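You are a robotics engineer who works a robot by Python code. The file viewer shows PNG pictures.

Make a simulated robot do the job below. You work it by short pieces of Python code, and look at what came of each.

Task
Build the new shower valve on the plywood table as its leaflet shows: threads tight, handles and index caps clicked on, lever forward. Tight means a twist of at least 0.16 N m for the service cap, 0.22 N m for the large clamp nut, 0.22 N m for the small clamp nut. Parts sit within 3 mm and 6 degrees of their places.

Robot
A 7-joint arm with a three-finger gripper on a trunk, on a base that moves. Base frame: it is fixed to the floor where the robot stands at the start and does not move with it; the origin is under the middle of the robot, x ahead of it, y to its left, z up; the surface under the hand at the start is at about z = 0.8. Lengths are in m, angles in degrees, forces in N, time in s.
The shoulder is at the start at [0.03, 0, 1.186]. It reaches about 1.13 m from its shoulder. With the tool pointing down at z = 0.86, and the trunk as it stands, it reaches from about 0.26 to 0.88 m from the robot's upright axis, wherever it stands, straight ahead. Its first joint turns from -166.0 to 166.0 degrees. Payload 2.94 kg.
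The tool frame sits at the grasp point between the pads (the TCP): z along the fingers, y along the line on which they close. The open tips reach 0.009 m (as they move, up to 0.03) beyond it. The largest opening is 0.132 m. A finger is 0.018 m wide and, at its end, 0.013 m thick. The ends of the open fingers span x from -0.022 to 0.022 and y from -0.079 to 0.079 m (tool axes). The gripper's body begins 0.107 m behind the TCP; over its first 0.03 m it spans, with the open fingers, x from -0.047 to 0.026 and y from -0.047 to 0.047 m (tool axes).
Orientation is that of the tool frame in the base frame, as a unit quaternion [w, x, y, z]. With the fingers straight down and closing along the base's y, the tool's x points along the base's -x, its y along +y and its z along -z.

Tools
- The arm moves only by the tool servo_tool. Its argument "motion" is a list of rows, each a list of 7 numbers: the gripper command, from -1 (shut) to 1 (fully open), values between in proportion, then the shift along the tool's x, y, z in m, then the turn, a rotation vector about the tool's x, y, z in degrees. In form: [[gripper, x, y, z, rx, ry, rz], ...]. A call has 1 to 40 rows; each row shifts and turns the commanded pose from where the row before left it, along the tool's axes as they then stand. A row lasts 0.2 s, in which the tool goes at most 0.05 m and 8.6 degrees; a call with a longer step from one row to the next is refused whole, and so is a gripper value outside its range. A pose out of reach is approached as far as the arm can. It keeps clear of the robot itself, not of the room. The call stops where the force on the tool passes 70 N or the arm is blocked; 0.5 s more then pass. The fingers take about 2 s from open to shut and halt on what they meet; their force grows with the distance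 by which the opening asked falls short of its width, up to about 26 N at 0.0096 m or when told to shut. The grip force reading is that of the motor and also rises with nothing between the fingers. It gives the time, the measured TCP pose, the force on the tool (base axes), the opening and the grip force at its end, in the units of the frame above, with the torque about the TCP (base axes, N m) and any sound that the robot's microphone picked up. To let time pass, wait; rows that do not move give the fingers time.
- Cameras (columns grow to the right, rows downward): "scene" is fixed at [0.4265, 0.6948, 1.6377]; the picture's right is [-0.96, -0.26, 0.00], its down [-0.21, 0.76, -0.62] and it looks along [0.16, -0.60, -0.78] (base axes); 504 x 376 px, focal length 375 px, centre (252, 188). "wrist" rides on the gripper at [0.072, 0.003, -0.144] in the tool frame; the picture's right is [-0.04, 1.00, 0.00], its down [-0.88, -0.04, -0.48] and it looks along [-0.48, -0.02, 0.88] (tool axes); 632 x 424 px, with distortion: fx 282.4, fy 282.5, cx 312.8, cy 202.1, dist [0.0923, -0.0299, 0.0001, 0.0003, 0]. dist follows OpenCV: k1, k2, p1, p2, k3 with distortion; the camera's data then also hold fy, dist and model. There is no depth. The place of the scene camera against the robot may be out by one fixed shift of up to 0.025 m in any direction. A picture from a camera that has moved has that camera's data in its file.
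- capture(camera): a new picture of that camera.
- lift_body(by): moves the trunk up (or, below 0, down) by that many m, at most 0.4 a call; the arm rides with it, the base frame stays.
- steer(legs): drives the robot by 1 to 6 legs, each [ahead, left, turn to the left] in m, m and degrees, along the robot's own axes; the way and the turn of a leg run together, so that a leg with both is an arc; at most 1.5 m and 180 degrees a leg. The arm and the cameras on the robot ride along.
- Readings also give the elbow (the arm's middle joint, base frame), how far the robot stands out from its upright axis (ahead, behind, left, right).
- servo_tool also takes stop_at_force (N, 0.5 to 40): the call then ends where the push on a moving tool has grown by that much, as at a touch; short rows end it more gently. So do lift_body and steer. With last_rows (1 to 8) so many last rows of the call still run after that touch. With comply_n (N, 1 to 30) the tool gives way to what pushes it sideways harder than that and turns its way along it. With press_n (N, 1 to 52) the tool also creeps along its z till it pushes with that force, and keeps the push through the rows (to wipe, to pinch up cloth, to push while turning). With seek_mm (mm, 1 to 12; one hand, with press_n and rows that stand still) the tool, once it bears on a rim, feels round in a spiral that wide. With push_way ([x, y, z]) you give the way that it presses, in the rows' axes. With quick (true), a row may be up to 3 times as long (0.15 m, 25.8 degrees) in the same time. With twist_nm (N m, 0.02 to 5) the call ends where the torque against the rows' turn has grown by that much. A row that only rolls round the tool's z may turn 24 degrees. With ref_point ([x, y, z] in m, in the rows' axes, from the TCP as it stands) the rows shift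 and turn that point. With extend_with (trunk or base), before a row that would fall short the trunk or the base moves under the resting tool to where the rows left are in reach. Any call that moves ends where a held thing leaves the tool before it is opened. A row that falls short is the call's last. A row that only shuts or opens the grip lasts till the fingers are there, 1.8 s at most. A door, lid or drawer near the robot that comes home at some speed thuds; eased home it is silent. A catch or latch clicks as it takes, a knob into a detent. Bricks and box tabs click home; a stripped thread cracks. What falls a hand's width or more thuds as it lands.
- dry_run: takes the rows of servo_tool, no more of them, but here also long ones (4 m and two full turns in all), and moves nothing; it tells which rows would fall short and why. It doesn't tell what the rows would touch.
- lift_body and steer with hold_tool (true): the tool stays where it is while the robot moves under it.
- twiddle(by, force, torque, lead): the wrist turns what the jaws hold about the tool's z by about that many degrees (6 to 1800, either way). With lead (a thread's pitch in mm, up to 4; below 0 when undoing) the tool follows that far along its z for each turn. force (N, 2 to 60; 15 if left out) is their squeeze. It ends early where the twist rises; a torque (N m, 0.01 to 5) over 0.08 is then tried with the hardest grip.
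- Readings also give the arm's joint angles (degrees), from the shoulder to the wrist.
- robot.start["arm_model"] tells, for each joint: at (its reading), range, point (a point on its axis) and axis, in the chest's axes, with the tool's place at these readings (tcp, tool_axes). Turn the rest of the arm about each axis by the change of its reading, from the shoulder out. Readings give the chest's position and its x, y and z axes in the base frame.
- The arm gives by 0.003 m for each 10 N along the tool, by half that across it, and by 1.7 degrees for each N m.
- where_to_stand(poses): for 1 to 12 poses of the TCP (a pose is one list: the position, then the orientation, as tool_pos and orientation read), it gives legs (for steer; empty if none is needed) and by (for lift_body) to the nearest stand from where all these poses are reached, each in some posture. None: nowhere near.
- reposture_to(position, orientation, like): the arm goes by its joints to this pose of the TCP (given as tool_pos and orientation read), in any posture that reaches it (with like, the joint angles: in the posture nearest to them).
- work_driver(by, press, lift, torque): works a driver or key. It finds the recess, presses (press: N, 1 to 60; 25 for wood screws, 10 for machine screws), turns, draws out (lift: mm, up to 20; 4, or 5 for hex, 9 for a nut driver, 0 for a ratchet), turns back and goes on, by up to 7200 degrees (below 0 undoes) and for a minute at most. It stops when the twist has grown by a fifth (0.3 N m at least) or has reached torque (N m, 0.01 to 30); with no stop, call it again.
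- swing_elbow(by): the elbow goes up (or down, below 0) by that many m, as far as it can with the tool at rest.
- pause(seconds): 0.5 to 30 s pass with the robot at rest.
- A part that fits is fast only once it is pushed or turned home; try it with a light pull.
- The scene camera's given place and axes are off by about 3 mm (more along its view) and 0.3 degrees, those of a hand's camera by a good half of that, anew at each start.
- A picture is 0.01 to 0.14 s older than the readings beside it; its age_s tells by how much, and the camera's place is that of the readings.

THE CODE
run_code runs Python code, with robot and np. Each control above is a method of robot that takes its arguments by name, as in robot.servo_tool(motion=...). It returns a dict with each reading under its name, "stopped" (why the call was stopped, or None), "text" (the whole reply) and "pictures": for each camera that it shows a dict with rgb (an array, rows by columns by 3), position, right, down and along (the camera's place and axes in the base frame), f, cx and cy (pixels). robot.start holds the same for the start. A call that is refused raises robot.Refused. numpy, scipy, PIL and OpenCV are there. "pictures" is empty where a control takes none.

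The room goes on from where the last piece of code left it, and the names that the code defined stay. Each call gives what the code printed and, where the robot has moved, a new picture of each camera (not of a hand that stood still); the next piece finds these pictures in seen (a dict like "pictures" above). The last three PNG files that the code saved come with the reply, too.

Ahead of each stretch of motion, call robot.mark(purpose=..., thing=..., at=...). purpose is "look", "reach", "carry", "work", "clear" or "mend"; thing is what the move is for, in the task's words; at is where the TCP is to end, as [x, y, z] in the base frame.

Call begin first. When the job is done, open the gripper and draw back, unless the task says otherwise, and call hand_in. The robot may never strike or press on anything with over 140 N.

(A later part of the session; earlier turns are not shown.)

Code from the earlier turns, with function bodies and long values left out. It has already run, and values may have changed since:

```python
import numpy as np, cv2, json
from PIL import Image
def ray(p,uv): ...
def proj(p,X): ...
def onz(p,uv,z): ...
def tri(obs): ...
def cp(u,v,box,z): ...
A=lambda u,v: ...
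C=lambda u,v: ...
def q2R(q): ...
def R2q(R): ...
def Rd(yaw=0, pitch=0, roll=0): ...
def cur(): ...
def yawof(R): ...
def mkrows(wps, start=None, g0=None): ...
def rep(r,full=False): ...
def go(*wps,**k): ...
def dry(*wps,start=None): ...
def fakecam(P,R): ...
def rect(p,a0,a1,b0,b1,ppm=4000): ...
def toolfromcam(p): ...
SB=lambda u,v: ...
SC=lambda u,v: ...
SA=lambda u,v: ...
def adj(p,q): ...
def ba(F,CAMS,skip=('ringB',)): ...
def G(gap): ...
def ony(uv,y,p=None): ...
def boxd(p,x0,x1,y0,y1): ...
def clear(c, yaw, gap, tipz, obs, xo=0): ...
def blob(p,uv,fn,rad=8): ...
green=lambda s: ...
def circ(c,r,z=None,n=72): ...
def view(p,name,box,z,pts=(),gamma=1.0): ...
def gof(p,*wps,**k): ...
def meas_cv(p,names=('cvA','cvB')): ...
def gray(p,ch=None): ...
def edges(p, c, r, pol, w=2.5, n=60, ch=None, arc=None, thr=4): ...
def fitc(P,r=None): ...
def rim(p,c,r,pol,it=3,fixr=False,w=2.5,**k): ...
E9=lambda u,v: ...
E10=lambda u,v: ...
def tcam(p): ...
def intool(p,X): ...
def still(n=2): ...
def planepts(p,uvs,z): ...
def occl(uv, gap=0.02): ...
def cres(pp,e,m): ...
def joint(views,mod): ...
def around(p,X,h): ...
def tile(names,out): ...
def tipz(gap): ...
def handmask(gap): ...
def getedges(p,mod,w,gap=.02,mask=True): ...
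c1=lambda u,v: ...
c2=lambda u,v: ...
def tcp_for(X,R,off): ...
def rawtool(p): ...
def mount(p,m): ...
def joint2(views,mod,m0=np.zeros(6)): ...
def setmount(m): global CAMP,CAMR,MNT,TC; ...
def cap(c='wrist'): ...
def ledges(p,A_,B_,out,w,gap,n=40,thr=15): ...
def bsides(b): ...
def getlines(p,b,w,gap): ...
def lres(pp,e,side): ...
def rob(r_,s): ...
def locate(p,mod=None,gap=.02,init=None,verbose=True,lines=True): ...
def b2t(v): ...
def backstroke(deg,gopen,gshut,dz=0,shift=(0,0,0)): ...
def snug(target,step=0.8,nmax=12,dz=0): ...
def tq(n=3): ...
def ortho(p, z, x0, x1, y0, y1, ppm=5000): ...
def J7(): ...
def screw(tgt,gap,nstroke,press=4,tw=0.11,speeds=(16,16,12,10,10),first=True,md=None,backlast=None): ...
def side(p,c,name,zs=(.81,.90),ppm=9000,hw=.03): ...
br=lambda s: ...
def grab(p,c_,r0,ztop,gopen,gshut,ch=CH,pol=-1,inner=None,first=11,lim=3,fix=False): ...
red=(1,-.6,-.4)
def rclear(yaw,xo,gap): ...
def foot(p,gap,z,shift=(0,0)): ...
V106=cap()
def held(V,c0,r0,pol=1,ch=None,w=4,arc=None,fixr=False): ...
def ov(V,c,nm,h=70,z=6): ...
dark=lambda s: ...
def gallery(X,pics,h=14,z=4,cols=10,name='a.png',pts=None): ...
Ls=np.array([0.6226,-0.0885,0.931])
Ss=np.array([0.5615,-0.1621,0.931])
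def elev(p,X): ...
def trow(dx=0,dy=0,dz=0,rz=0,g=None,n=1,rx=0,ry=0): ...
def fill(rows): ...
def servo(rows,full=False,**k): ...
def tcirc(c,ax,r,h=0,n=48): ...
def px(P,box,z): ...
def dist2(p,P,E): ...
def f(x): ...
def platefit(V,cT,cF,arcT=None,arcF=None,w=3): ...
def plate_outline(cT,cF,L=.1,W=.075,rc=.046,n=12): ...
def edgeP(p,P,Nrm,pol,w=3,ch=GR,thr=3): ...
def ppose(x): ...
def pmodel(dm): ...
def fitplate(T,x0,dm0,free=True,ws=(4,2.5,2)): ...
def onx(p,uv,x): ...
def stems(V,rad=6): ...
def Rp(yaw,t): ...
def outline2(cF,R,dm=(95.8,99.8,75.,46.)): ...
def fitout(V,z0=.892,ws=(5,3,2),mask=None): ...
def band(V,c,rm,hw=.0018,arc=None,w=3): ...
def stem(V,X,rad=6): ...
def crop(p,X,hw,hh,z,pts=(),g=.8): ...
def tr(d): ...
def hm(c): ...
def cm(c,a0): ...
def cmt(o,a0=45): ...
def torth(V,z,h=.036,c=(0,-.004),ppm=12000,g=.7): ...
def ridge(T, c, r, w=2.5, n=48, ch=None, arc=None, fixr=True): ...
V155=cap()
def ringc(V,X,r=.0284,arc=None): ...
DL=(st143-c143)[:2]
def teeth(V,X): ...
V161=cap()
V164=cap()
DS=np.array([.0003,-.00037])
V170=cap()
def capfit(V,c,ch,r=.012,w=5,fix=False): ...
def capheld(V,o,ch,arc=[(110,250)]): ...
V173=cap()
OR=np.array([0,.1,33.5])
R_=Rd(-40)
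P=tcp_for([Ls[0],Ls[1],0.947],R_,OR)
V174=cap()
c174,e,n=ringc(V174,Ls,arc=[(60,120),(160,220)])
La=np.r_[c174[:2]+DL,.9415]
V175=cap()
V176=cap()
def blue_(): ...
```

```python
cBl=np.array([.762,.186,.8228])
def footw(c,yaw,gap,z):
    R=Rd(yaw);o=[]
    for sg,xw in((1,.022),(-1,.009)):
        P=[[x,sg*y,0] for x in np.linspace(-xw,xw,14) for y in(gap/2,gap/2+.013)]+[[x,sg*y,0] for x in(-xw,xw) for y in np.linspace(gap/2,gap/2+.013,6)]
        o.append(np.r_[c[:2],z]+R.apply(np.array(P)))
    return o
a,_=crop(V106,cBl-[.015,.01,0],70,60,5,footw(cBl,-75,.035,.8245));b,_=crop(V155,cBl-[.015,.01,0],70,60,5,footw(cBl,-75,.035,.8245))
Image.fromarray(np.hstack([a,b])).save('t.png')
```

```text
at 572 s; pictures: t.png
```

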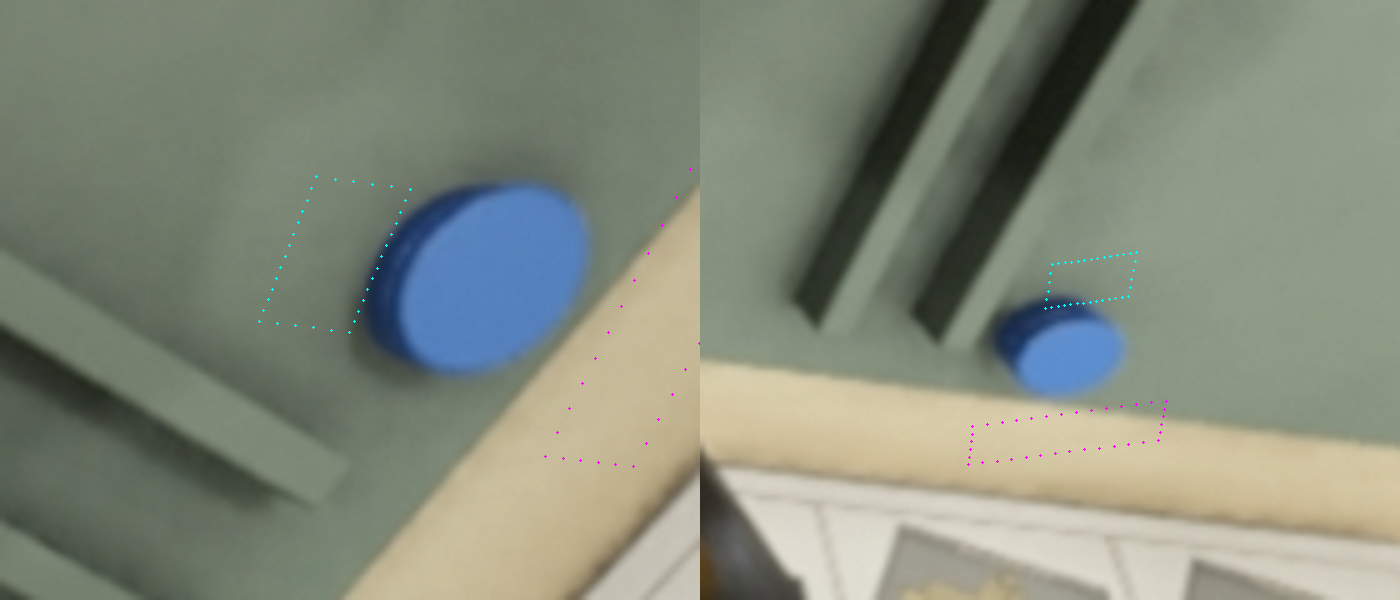

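```python
robot.mark(purpose='clear',thing='red index cap',at=[0.624,-0.0885,0.99])
r=servo(trow(g=G(.035))+trow(0,0,-14,n=1))
R_=Rd(-85);BL=blue_()
if not r['stopped'] and r['finger_gap']>.031:
    V177=cap()
    robot.mark(purpose='reach',thing='blue index cap',at=[cBl[0],cBl[1],0.846])
    r=gof(V177,([0.630,-0.072,0.998],Rd(-43),None,.02),([0.68,0.03,0.985],Rd(-64),None,.04),([0.752,0.17,0.935],R_,None,.04),([cBl[0]-.001,cBl[1],0.90],R_,None,.02),([cBl[0]-.001,cBl[1],0.876],R_,None,.012),*still(3))
V178=cap();cBl,rr,e,n=capfit(V178,cBl,BL,w=6);print(cBl,rr,e,n,intool(V178,cBl))
view(V178,'a.png',around(V178,cBl,80),5,[circ(cBl,.012,n=36)]+footw(cBl,-85,.035,.8245),gamma=.9)
view(V177,'b.png',(110,10,400,240),4,gamma=.8)
```

```text
t 573.9 p [ 0.6223 -0.0905  0.9809] yaw -40.0 z [-0.006   0.0128 -0.9999] F [0.3, -0.6, 0.4] T [0.01, 0.03, 0.02] gap 0.0352 0.0 J [8.9, 18.7, 31.4, 83.9, 0.8, 46.3, 30.6] stop: None
    {"joints allow a turn about the tool's z of": [140.0, -200.0]}
t 578.0 p [0.7641 0.1869 0.8779] yaw -85.1 z [ 0.0055  0.0031 -1.    ] F [-0.3, -0.2, 0.1] T [0.0, 0.01, -0.02] gap 0.0352 0.0 J [-14.1, 48.5, 22.7, 55.6, 0.3, 52.4, 99.0] stop: None
    {'mean force': [0.15, 0.17, 0.13], "joints allow a turn about the tool's z of": [70.0, -270.0]}
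[0.7617 0.1847 0.8228] 0.012077142805070171 0.08 30 [-0.66 -2.31 55.19]
at 578 s; pictures: scene, wrist, a.png, b.png
```

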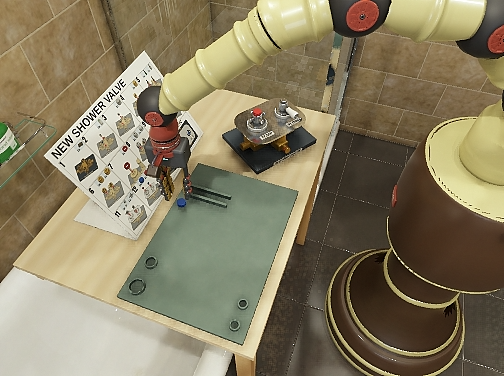

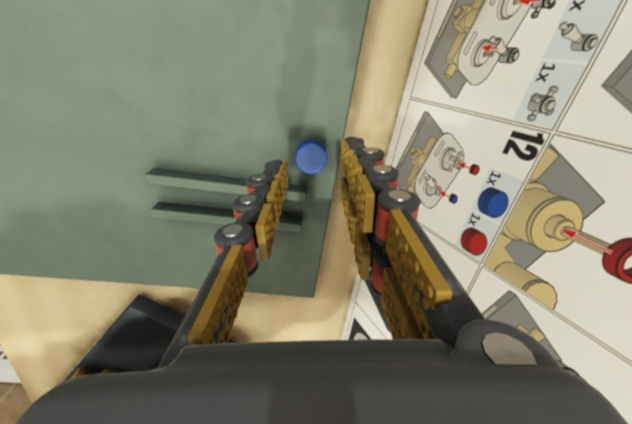

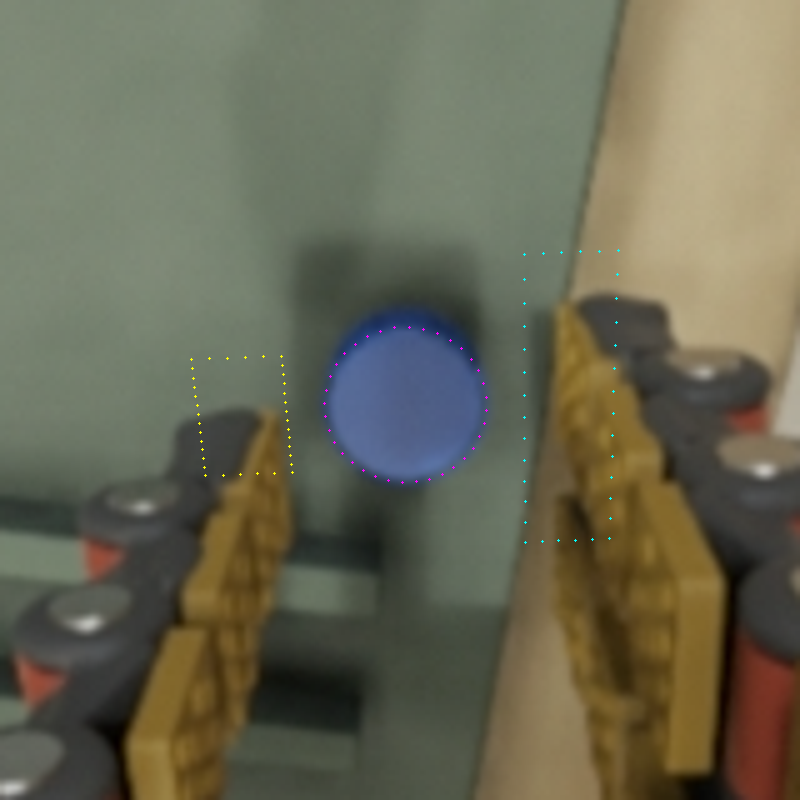

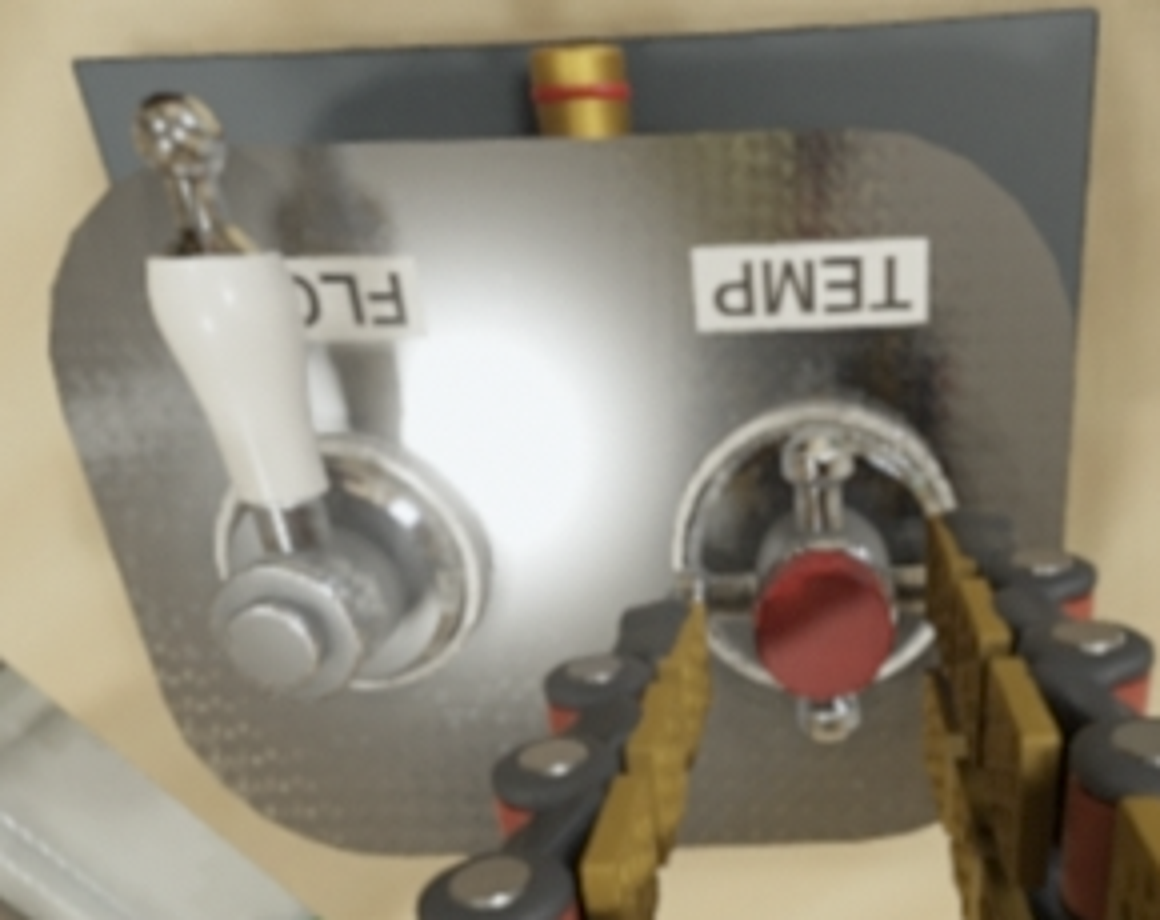

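```python
T,Rn=toolfromcam(V178);xy=T[:2]+(cBl[:2]-T[:2])*.85
r=gof(V178,([*xy,0.863],R_,None,.0075),([*xy,0.846],R_,None,.0055),*still(2),stop_at_force=4)
V179=cap();cBl,rr,e,n=capfit(V179,cBl,BL);d=intool(V179,cBl);print(cBl,rr,e,n,d)
if not r['stopped'] and np.hypot(d[0],d[1])<3 and abs(rr-.012)<.0007:
    r=servo(trow(d[0]*.7,d[1]*.7,(d[2]-22.3)*.8,g=G(.030))+trow(g=G(.011))+trow()+trow())
    V180=cap();d=intool(V180,cBl);print(d,capheld(V180,[0,0,d[2]],BL))
    if not r['stopped'] and r['grasp_force']>20:
        robot.mark(purpose='carry',thing='blue index cap',at=[0.5615,-0.1621,0.975])
        r=servo(trow(0,0,-15,n=3))
    V181=cap();o=capheld(V181,[0,0,d[2]],BL);print(o);o=o[0]/1000
    view(tcam(V181),'a.png',around(tcam(V181),o,45),9,[circ(o,.012,n=36),circ(o+[0,0,.0113],.012,n=36)],gamma=.9)
```

```text
t 580.1 p [0.7637 0.1845 0.8449] yaw -85.1 z [ 0.0055  0.0031 -1.    ] F [0.1, 0.3, -0.6] T [-0.01, 0.03, -0.01] gap 0.0352 0.1 J [-14.0, 50.8, 23.4, 54.8, 0.3, 50.2, 98.9] stop: None
    {'mean force': [0.02, 0.13, 0.13], "joints allow a turn about the tool's z of": [70.0, -270.0]}
[0.7616 0.185  0.8228] 0.011982967395701394 0.08 30 [ 0.13 -1.22 23.34]
t 581.6 p [0.7625 0.1848 0.8438] yaw -85.1 z [ 0.0042  0.0016 -1.    ] F [-0.1, -0.7, 0.1] T [0.02, 0.06, 0.02] gap 0.023 25.5 J [-14.1, 50.8, 23.5, 54.9, 0.2, 50.1, 99.0] stop: None
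    {'mean force': [-0.1, -0.19, 0.46], "joints allow a turn about the tool's z of": [70.0, -270.0]}
[ 0.73  0.46 21.44] (array([ 0.49, -0.08, 21.44]), np.float64(0.13), 23)
t 582.7 p [0.7608 0.1852 0.858 ] yaw -85.1 z [ 0.0042  0.0016 -1.    ] F [0.0, 0.3, -0.2] T [0.0, -0.01, 0.01] gap 0.023 26.1 J [-14.1, 49.6, 23.4, 55.5, 0.2, 50.9, 99.0] stop: None
    {"joints allow a turn about the tool's z of": [70.0, -270.0]}
(array([ 0.46, -0.17, 21.44]), np.float64(0.15), 23)
at 583 s; pictures: scene, wrist, a.png
```

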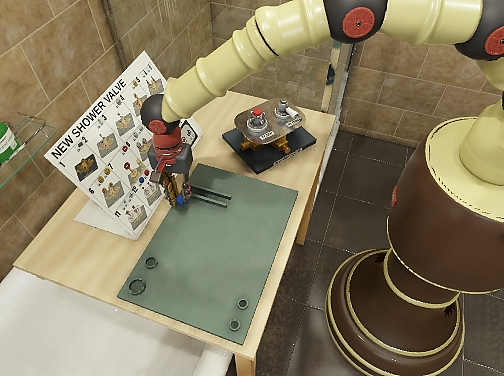

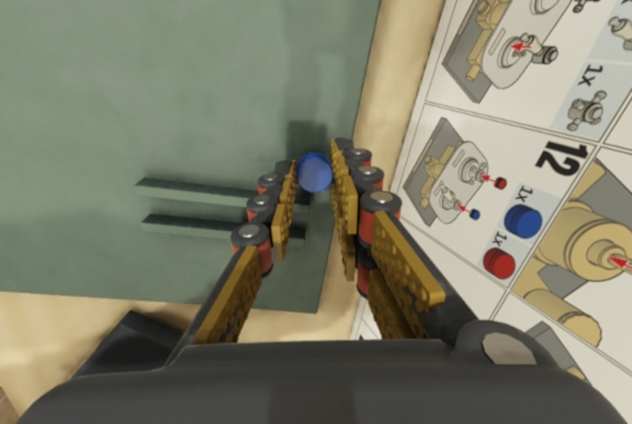

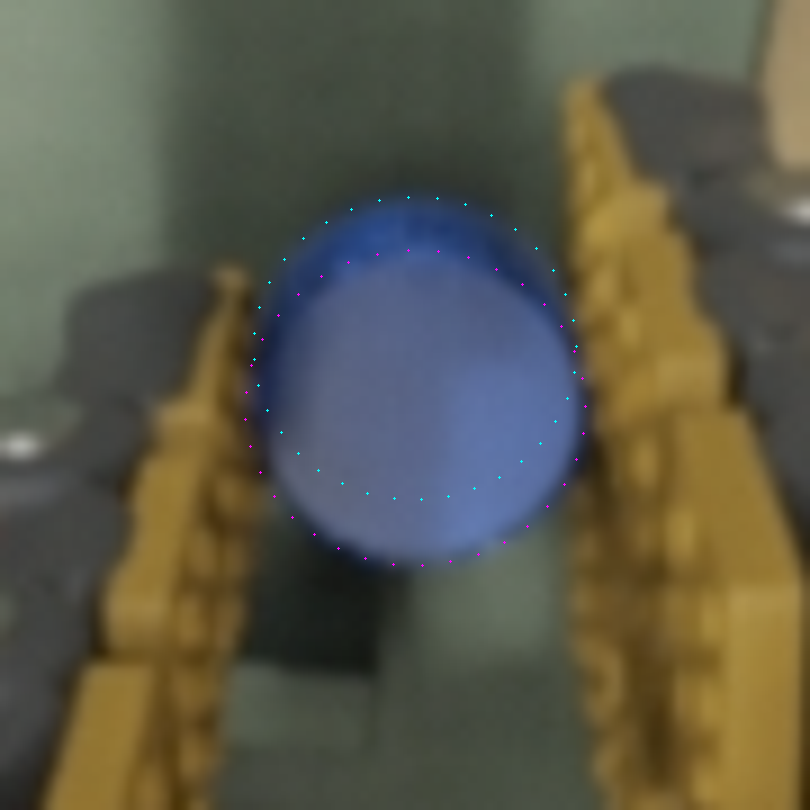

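```python
OBl=np.array([.2,-.1,33.0]);R_=Rd(-85)
P=tcp_for([Ss[0],Ss[1],0.947],R_,OBl);print(P)
r=gof(V181,([0.745,0.165,0.915],R_,None,.03),([0.635,-0.01,1.0],R_,None,.045),([P[0]+.008,P[1]+.02,1.003],R_,None,.04),([P[0],P[1],0.991],R_,None,.012),(P,R_,None,.005),*still(3))
V182=cap();print(capheld(V182,[0,0,21.44],BL))
c182,e,n=ringc(V182,Ss,r=.0246,arc=[(55,110)]);Sa=np.r_[Ss[:2],.9415];print(e,n,intool(V182,np.r_[c182[:2]+DS,.9415]),intool(V182,Sa))
cr,rr,e,n=capfit(V182,[Ls[0],Ls[1],.9455],red,w=6);print(cr,rr,e,n)
view(V182,'a.png',around(V182,Sa-[0,0,.015],60),7,[circ(Sa,.0078,n=24),circ(Sa,.0125,.9347,n=36),circ(Sa,.0246,.8985,n=36),circ(Sa,.013,.9085,n=36)],gamma=.8)
```

```text
[ 0.5616 -0.1623  0.98  ]
t 587.8 p [ 0.5589 -0.1619  0.9796] yaw -85.5 z [ 0.0001 -0.0028 -1.    ] F [0.4, 0.5, 0.0] T [0.03, 0.03, 0.02] gap 0.023 25.9 J [17.0, 12.5, 34.0, 91.1, -0.3, 42.1, 68.7] stop: None
    {'mean force': [0.09, 0.13, -0.07], "joints allow a turn about the tool's z of": [100.0, -240.0]}
(array([ 0.94,  0.05, 21.44]), np.float64(0.17), 23)
0.19 3 [94.03  5.3  38.52] [-1.22  2.43 38.87]
[ 0.6229 -0.0879  0.9455] 0.011935531090607366 0.05 29
at 588 s; pictures: scene, wrist, a.png
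```

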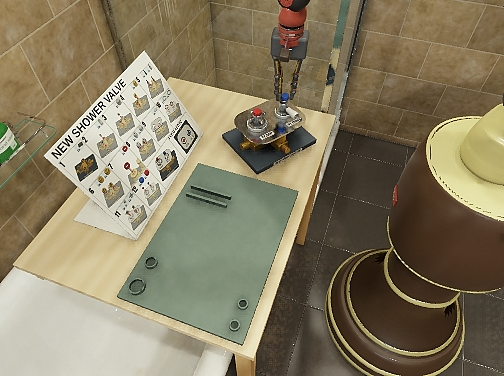

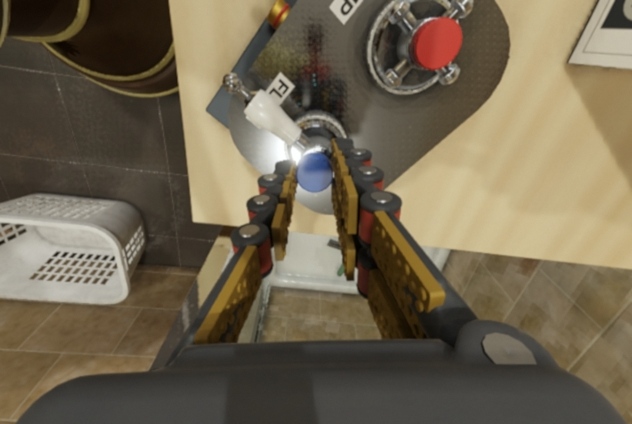

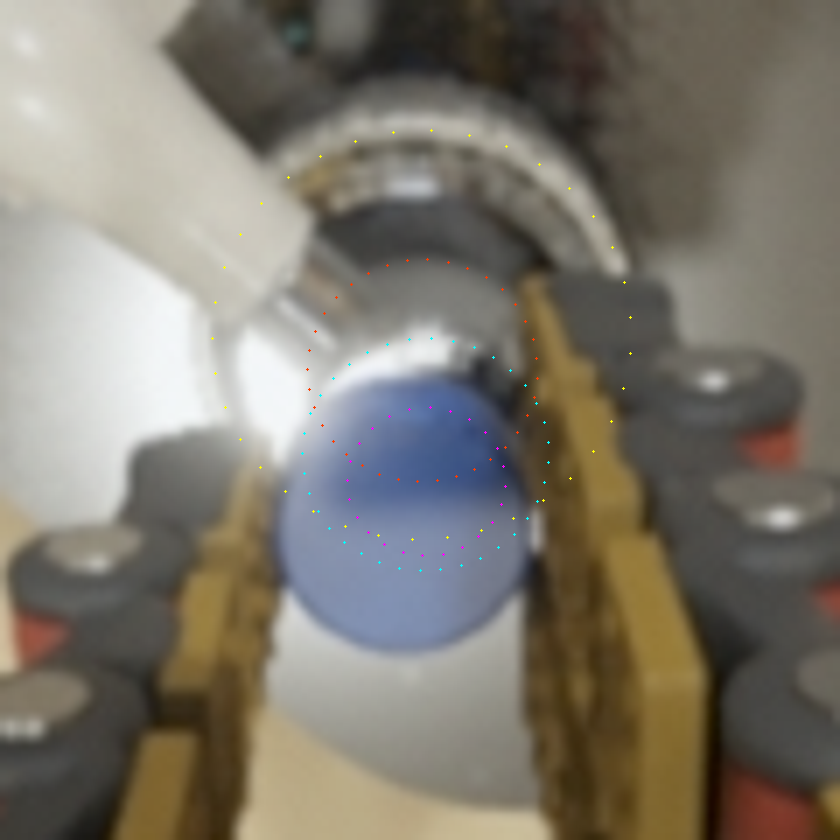

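```python
r=servo(trow(-.85,1.8,3,n=2)+trow(n=3),stop_at_force=4)
V183=cap();cr2,rr,e,n=capfit(V183,[Ls[0],Ls[1],.9455],red,w=6);print(cr2-cr,intool(V183,Sa),intool(V183,Sa+cr2-cr))
view(V183,'a.png',around(V183,Sa-[0,0,.015],60),7,[circ(Sa,.0125,.9347,n=36),circ(Sa,.0246,.8985,n=36),circ(Sa,.013,.9085,n=36)],gamma=.8)
```

```text
t 588.9 p [ 0.5608 -0.1616  0.9764] yaw -85.5 z [ 0.0001 -0.0028 -1.    ] F [-0.5, -0.4, 0.1] T [0.0, 0.0, -0.01] gap 0.023 25.8 J [17.0, 12.8, 34.1, 90.9, -0.3, 41.9, 68.7] stop: None
    {'mean force': [-0.01, 0.05, -0.23], "joints allow a turn about the tool's z of": [100.0, -240.0]}
[ 0.0004 -0.0002  0.    ] [-0.5   0.77 36.19] [-0.76  1.19 36.19]
at 589 s; pictures: scene, wrist, a.png
```

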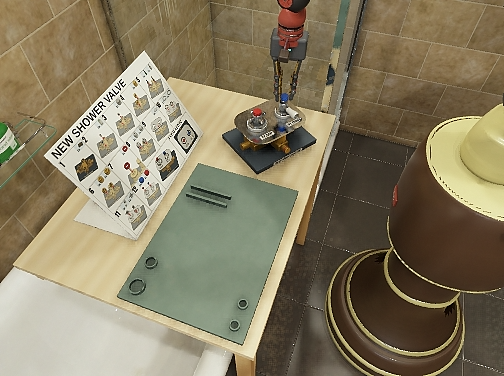

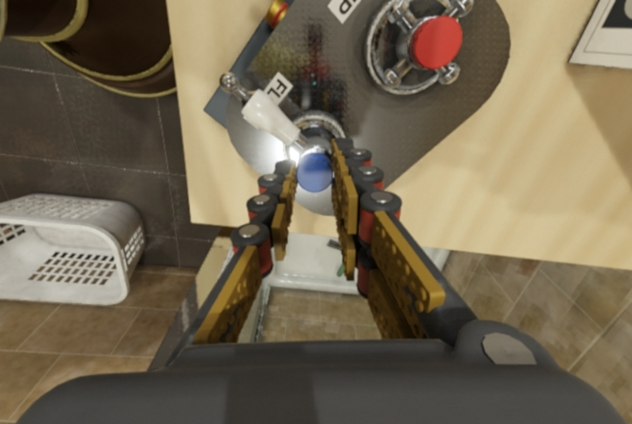

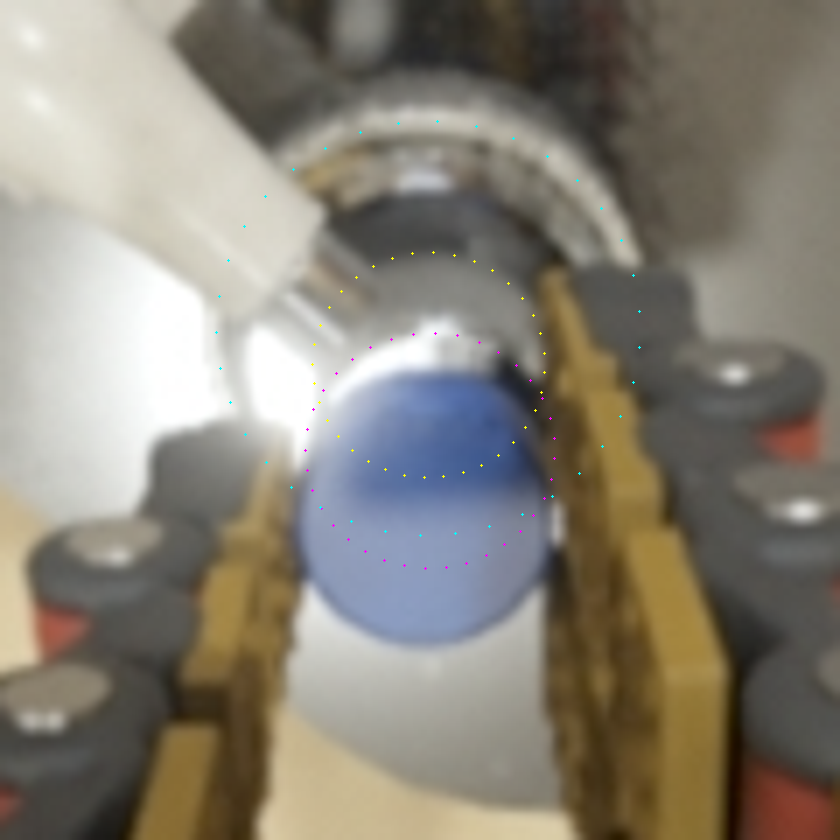

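```python
robot.mark(purpose='work',thing='blue index cap',at=[0.5615,-0.1621,0.966])
r=servo(trow(-.6,.95,1.5,n=1)+trow(0,0,6.5,n=4),stop_at_force=4)
r=servo(trow(n=5),press_n=18,seek_mm=2)
V184=cap();print(capheld(V184,[0,0,21.44],BL))
view(V184,'a.png',around(V184,Sa-[0,0,.015],60),7,[circ(Sa,.0125,.9347,n=36),circ(Sa,.0246,.8985,n=36)],gamma=.8)
```

```text
t 590.1 p [ 0.5627 -0.1619  0.9716] yaw -85.5 z [ 0.0016 -0.0042 -1.    ] F [-0.3, 0.1, 2.8] T [-0.04, 0.04, 0.0] gap 0.023 25.9 J [16.9, 13.3, 34.4, 90.7, -0.4, 41.2, 68.8] stop: None
    {"joints allow a turn about the tool's z of": [100.0, -240.0]}
t 594.8 p [ 0.5638 -0.1629  0.9658] yaw -85.4 z [-0.0088  0.0081 -0.9999] F [0.0, 1.1, 1.6] T [0.0, -0.03, -0.02] gap 0.023 26.2 J [17.3, 14.3, 34.3, 90.0, 0.5, 41.7, 67.7] stop: stopped in row 5: it sank and bears again, or is held from two sides; the commanded pose is now the measured one
    {'mean force': [-1.65, -1.65, 8.13], "joints allow a turn about the tool's z of": [100.0, -240.0], 'the tool went since the first touch': [0.0002, -0.0006, -0.002], 'heard': 'snap', 'stopped in row 5': 'it sank and bears again, or is held from two sides; the commanded pose is now the measured one'}
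(array([ 0.22,  0.08, 21.44]), np.float64(0.2), 23)
at 595 s; pictures: scene, wrist, a.png
```

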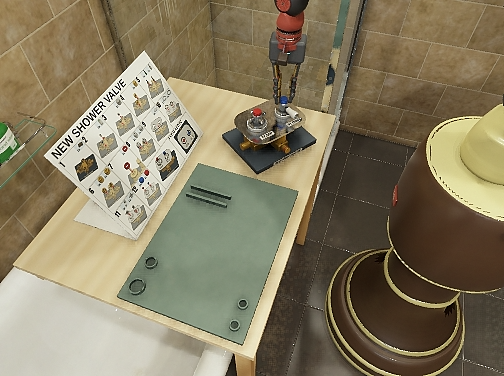

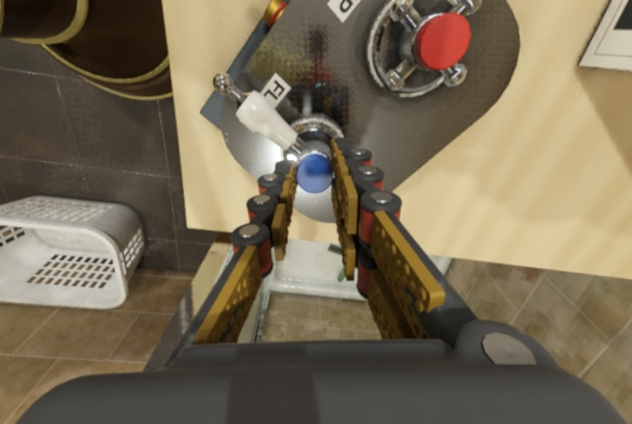

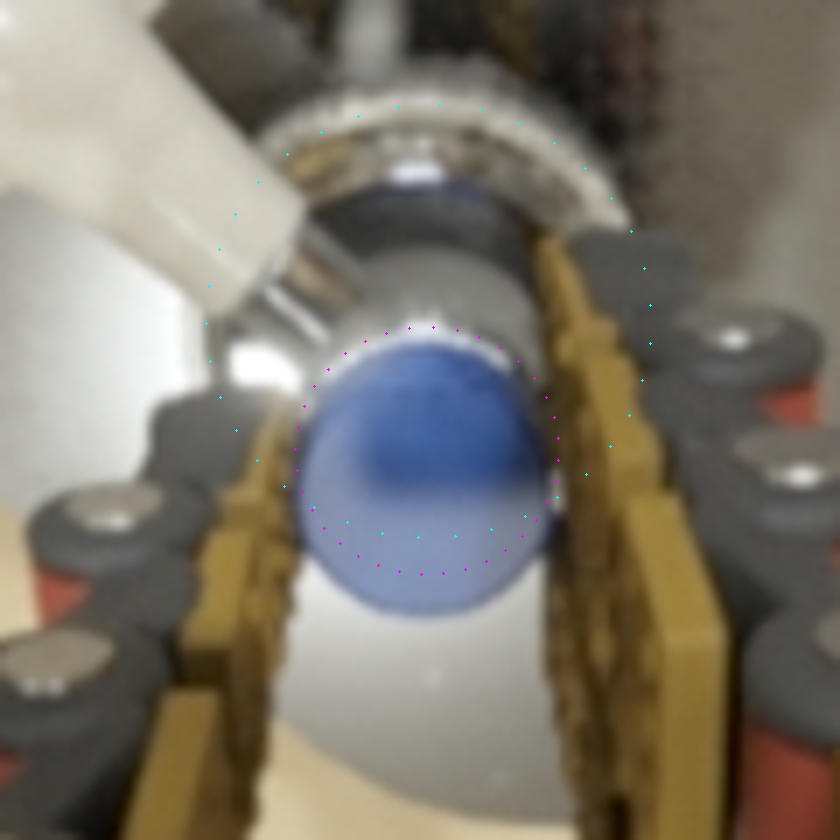

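```python
z0=cur()[0][2]
r=servo(trow(0,0,-4,n=5),stop_at_force=5)
V185=cap();print(capheld(V185,[0,0,21.44],BL),'rise',cur()[0][2]-z0)
if r['stopped'] and cur()[0][2]-z0<.001:
    robot.mark(purpose='clear',thing='blue index cap',at=[0.575,-0.15,1.07])
    r=servo(trow(g=G(.036))+trow(0,0,-16,n=1))
    if not r['stopped'] and r['finger_gap']>.031:
        V186=cap()
        r=gof(V186,([0.565,-0.161,1.02],Rd(-85),G(.07),.02),([0.575,-0.15,1.07],Rd(-85),1.0,.015),*still(3))
V187=cap();S6=cap('scene')
view(V187,'a.png',(200,0,480,220),4.5,gamma=.85)
view(S6,'b.png',around(S6,np.array([0.592,-0.1255,0.88]),55),9,gamma=.85)
```

```text
t 596.0 p [ 0.5627 -0.1632  0.967 ] yaw -85.4 z [-0.0088  0.0081 -0.9999] F [0.4, 0.4, 0.4] T [-0.05, 0.04, 0.01] gap 0.023 26.4 J [17.2, 14.2, 34.3, 90.1, 0.4, 41.8, 67.8] stop: stopped in row 3: the force on the tool changed by as much as was asked; the commanded pose now lies on the row's line, as far along as the tool got
    {"joints allow a turn about the tool's z of": [100.0, -240.0], 'heard': 'pop', 'stopped in row 3': "the force on the tool changed by as much as was asked; the commanded pose now lies on the row's line, as far along as the tool got"}
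(array([ 0.24,  0.21, 21.44]), np.float64(0.2), 23) rise 0.0011999999999999789
at 596 s; pictures: scene, wrist, a.png, b.png
```

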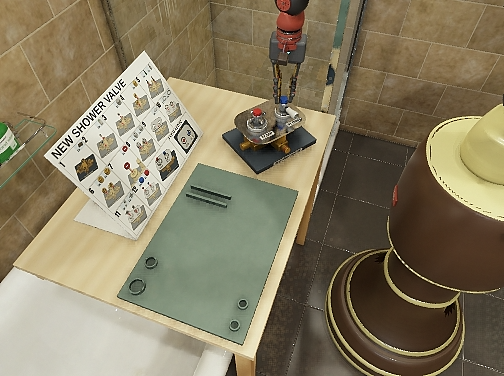

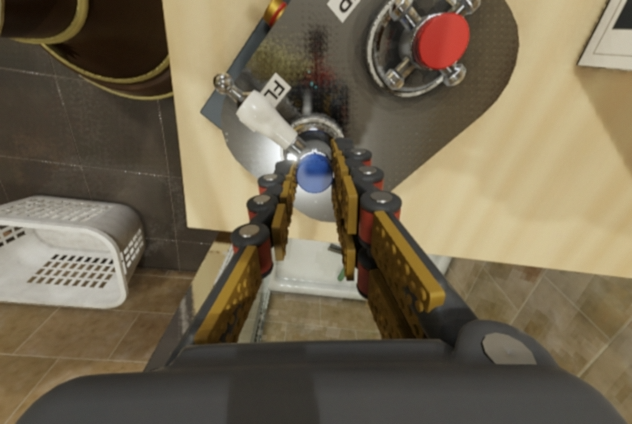

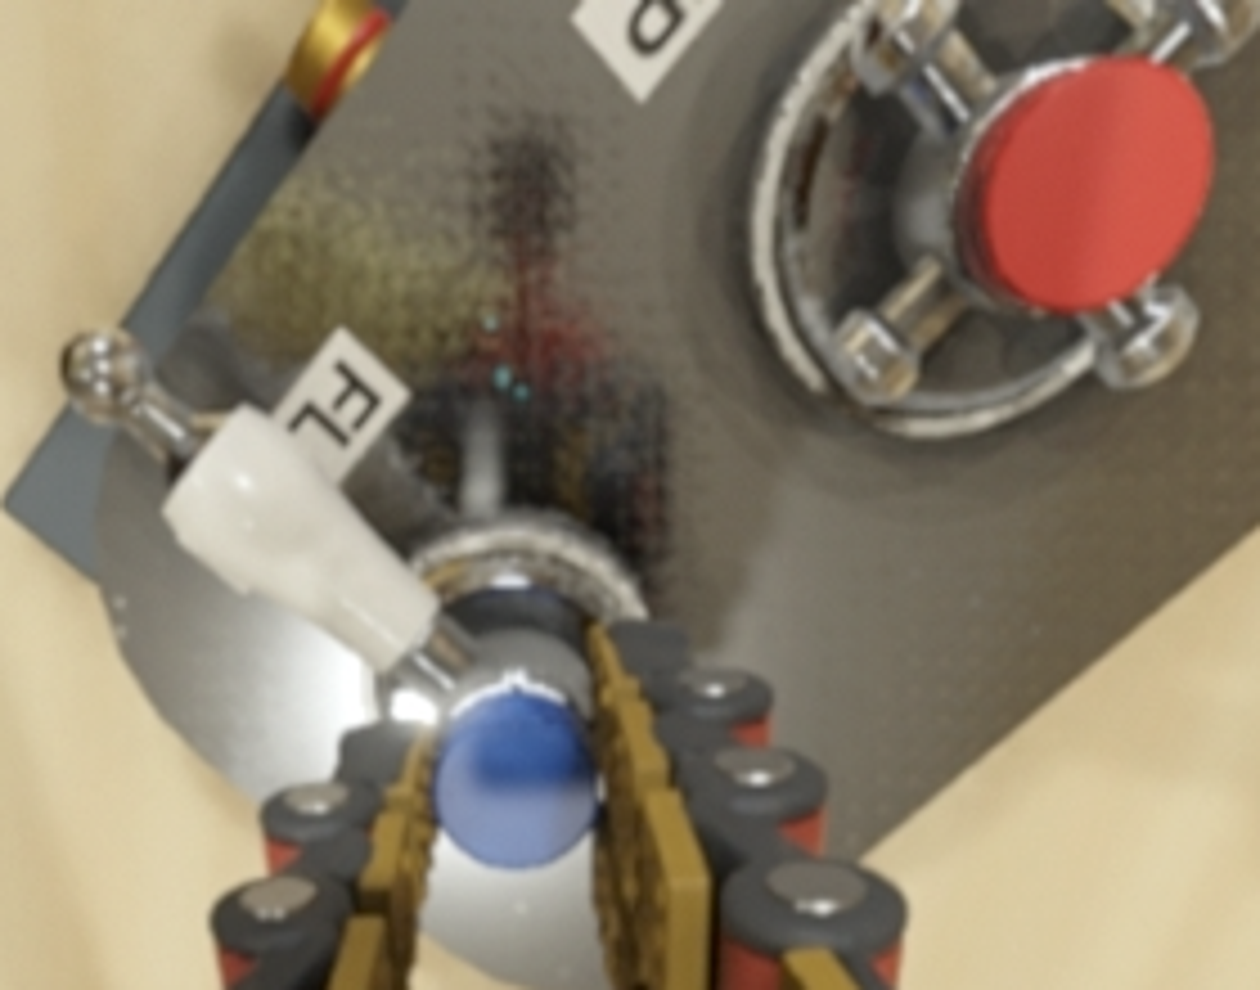

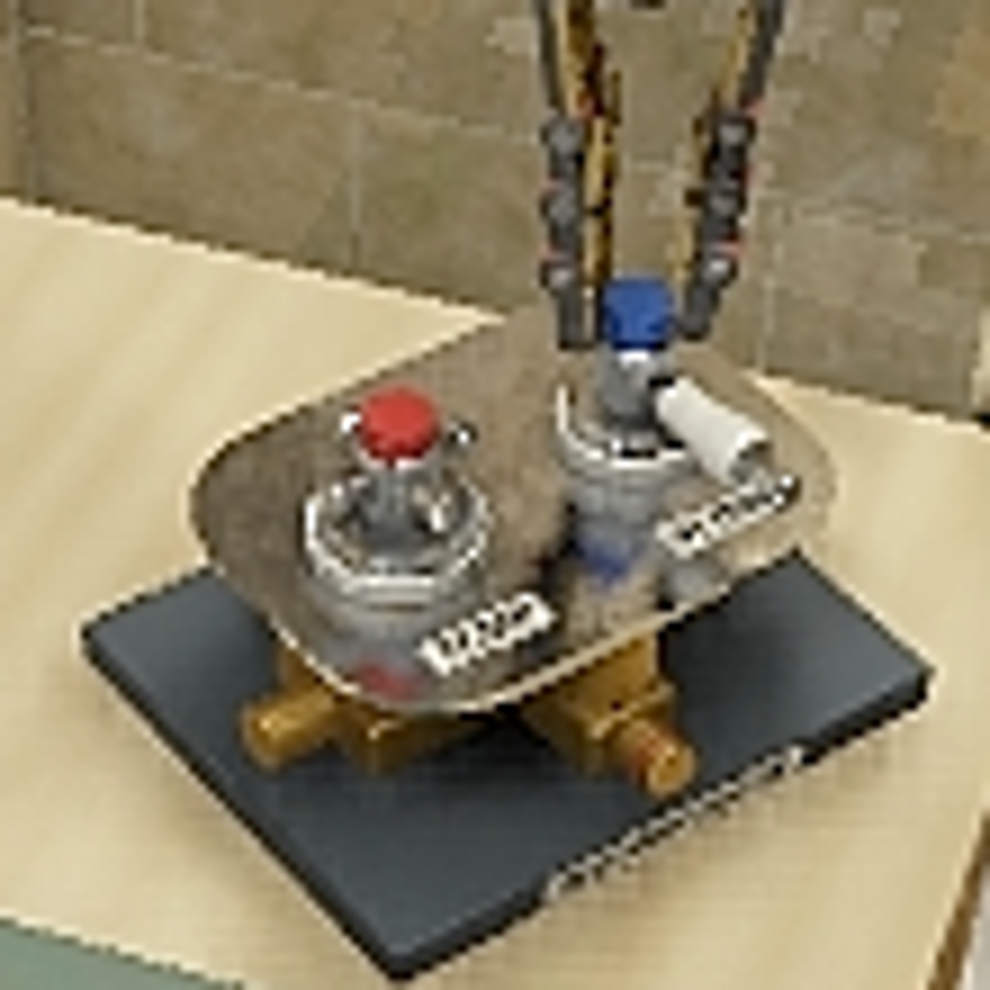

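```python
robot.mark(purpose='mend',thing='blue index cap',at=[0.5627,-0.1632,0.976])
r=servo(trow(0,0,-9,n=3)+trow(n=3),stop_at_force=5)
V188=cap();print(capheld(V188,[0,0,21.44],BL))
def ballpos(V,z=.9222):
    X=np.r_[Ss[:2]+.076*np.array([np.cos(np.radians(140.3)),np.sin(np.radians(140.3))]),z];return X
Xb=ballpos(V188);ims=[]
for V in (V183,V184,V185,V188):
    ims.append(crop(V,Sa*.5+Xb*.5,75,65,3,[circ(Xb,.005,n=16),circ(Sa,.0246,.8985,n=36),circ(Sa,.0125,.9347,n=24),circ(Sa,.013,.9085,n=24)])[0])
Image.fromarray(np.vstack([np.hstack(ims[:2]),np.hstack(ims[2:])])).resize((1350,1170),Image.BICUBIC).save('t.png')
cr3,rr,e,n=capfit(V188,[Ls[0],Ls[1],.9455],red,w=6);print(cr3-cr,intool(V188,Sa),intool(V188,Sa+cr3-cr))
```

```text
t 597.3 p [ 0.5634 -0.1623  0.9749] yaw -85.4 z [-0.0088  0.0081 -0.9999] F [0.1, -0.4, 0.9] T [0.04, -0.02, -0.02] gap 0.023 25.7 J [17.3, 13.6, 33.9, 90.2, 0.4, 42.5, 67.7] stop: None
    {'mean force': [0.02, 0.13, -0.15], "joints allow a turn about the tool's z of": [100.0, -240.0]}
(array([-20.01,   0.93,  21.44]), np.float64(3.65), 23)
[ 0.0008 -0.0007  0.    ] [ 0.98 -0.76 33.54] [ 0.18 -0.03 33.53]
at 597 s; pictures: scene, wrist, t.png
```

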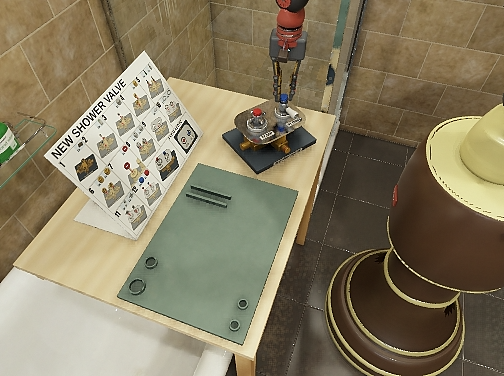

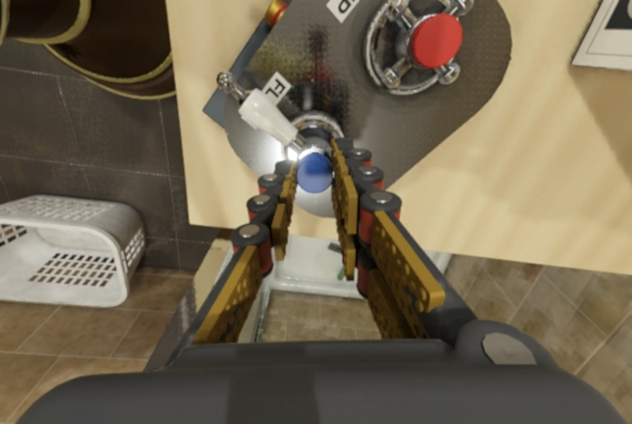

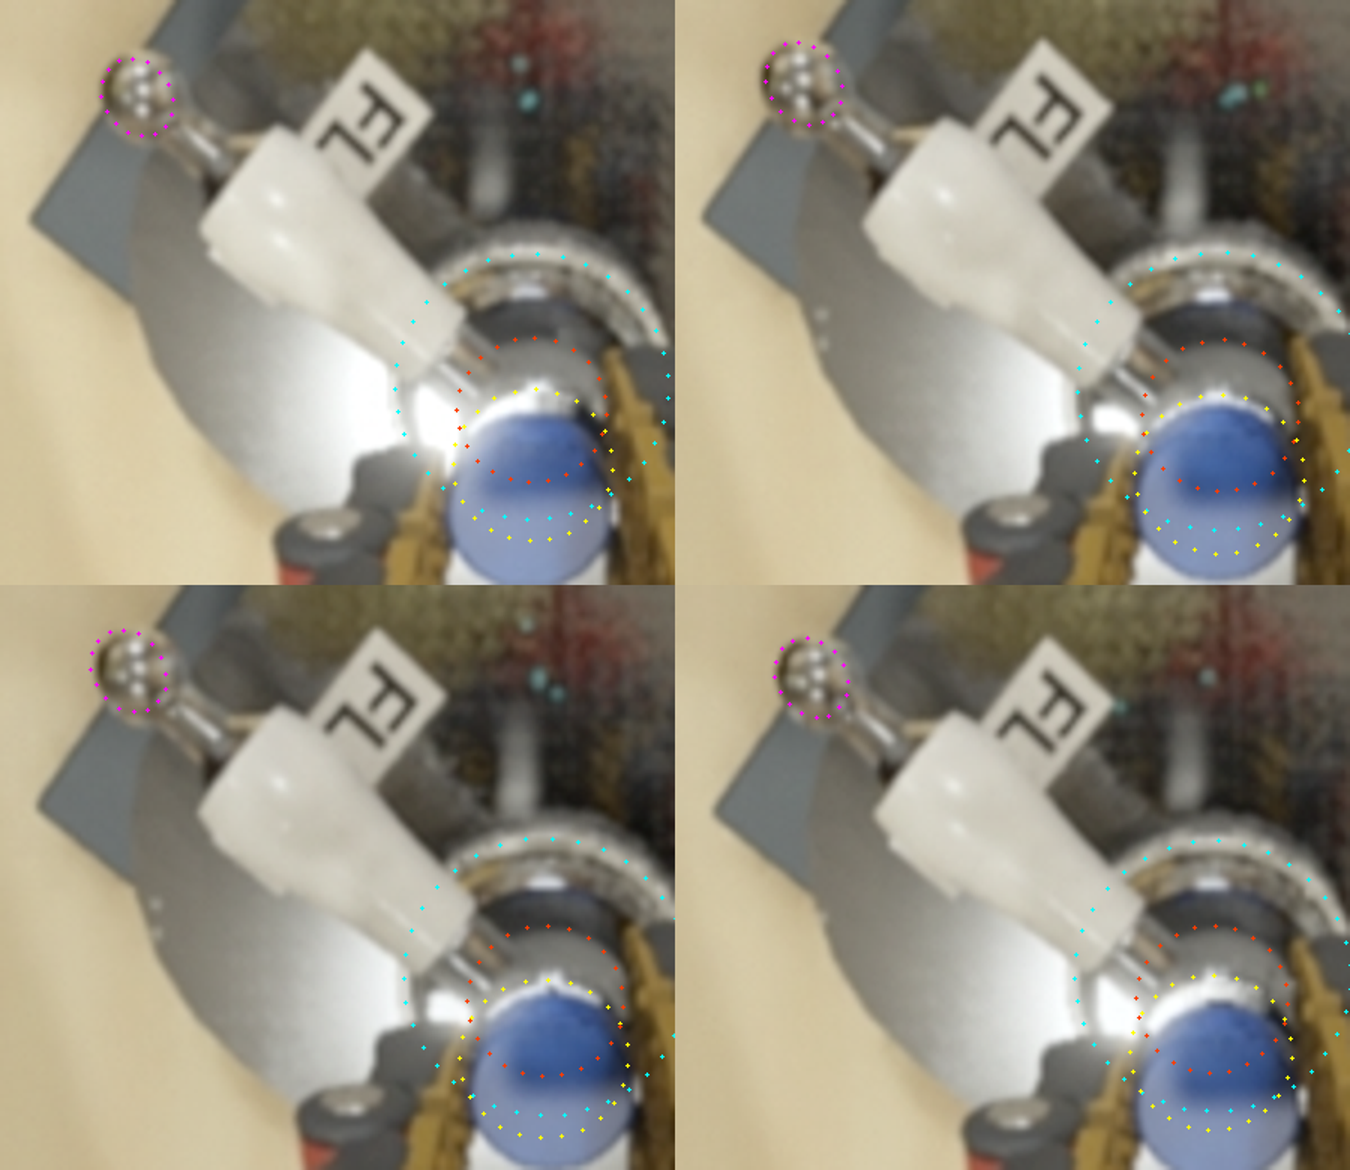

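```python
r=servo(trow(0,0,1,n=1,rx=-.4,ry=-.45)+trow(0,0,6,n=3),stop_at_force=5,ref_point=[0,0,.033])
r=servo(trow(n=10),press_n=20)
V189=cap();print(capheld(V189,[0,0,21.44],BL))
view(V189,'a.png',around(V189,Sa-[0,0,.015],60),7,[circ(Sa,.0125,.9347,n=36),circ(Sa,.0246,.8985,n=36)],gamma=.8)
```

```text
t 598.5 p [ 0.5631 -0.1631  0.9676] yaw -85.4 z [ 0.0028  0.0001 -1.    ] F [-0.5, -0.2, -0.4] T [0.0, 0.03, -0.01] gap 0.023 26.1 J [17.2, 13.7, 34.5, 90.5, 0.2, 41.0, 68.0] stop: None
    {"joints allow a turn about the tool's z of": [100.0, -240.0]}
t 600.6 p [ 0.5628 -0.164   0.9631] yaw -85.4 z [ 0.0015 -0.0014 -1.    ] F [-6.8, 1.9, 19.9] T [0.04, 0.13, 0.01] gap 0.023 25.8 J [17.1, 14.6, 34.5, 89.9, 0.1, 40.9, 68.1] stop: None
    {'mean force': [-4.81, 1.44, 16.82], "joints allow a turn about the tool's z of": [100.0, -240.0], 'heard': 'snap'}
(array([-1.06,  0.12, 21.44]), np.float64(0.17), 23)
at 601 s; pictures: scene, wrist, a.png
```

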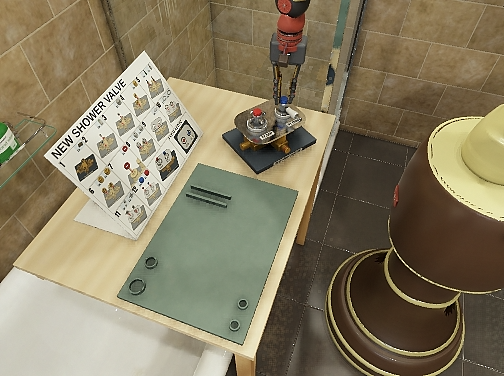

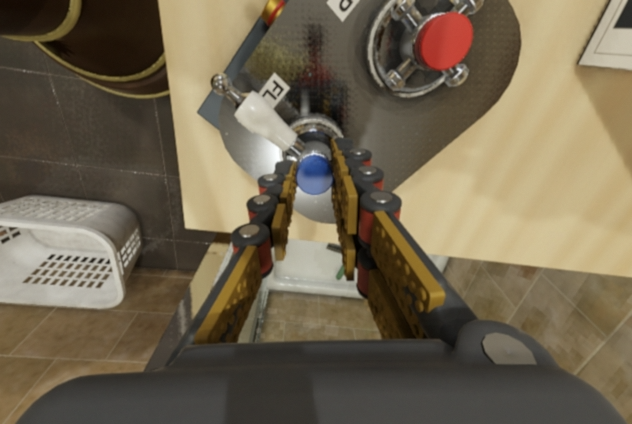

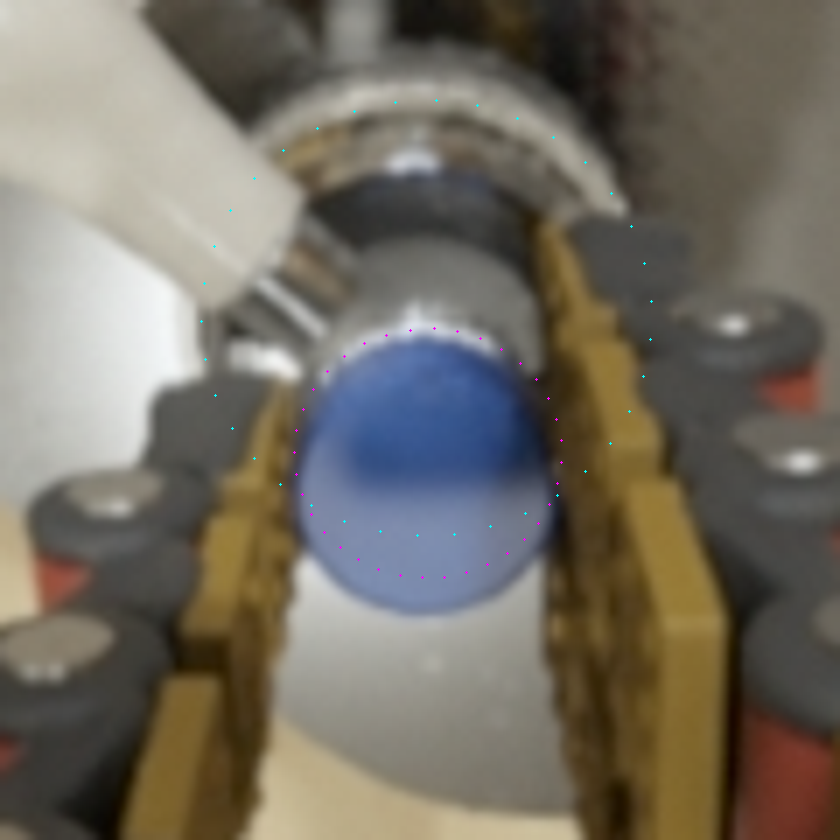

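```python
robot.mark(purpose='work',thing='blue index cap',at=[0.5628,-0.164,0.9635])
r=servo(trow(0,0,-4.0,n=3)+trow(n=3))
F0=r['mean force'][2];print(F0)
if 'heard' not in r and F0>-1.5:
    r=servo(trow(0,0,-(F0+4)*.33,n=max(4,int((F0+4)*.33/.3)))+trow(n=3),stop_at_force=max(.5,F0+2.5))
V190=cap();print(capheld(V190,[-1,0,21.44],BL))
```

```text
t 601.9 p [ 0.5627 -0.1641  0.963 ] yaw -85.4 z [ 0.0028  0.0001 -1.    ] F [-4.1, 0.8, 11.6] T [0.05, 0.04, 0.02] gap 0.023 25.7 J [17.2, 14.3, 34.6, 90.1, 0.2, 40.7, 68.0] stop: None
    {'mean force': [-4.38, 1.5, 11.33], "joints allow a turn about the tool's z of": [100.0, -240.0]}
11.33
t 605.9 p [ 0.5626 -0.164   0.9631] yaw -85.2 z [ 0.0055  0.0031 -1.    ] F [-0.4, 1.3, -0.9] T [0.12, -0.1, -0.01] gap 0.023 25.9 J [17.3, 13.9, 34.7, 90.6, 0.5, 40.4, 67.7] stop: None
    {'mean force': [-0.52, 1.58, -1.31], "joints allow a turn about the tool's z of": [100.0, -240.0]}
(array([-1.14,  0.15, 21.44]), np.float64(0.22), 23)
at 606 s; pictures: scene, wrist
```

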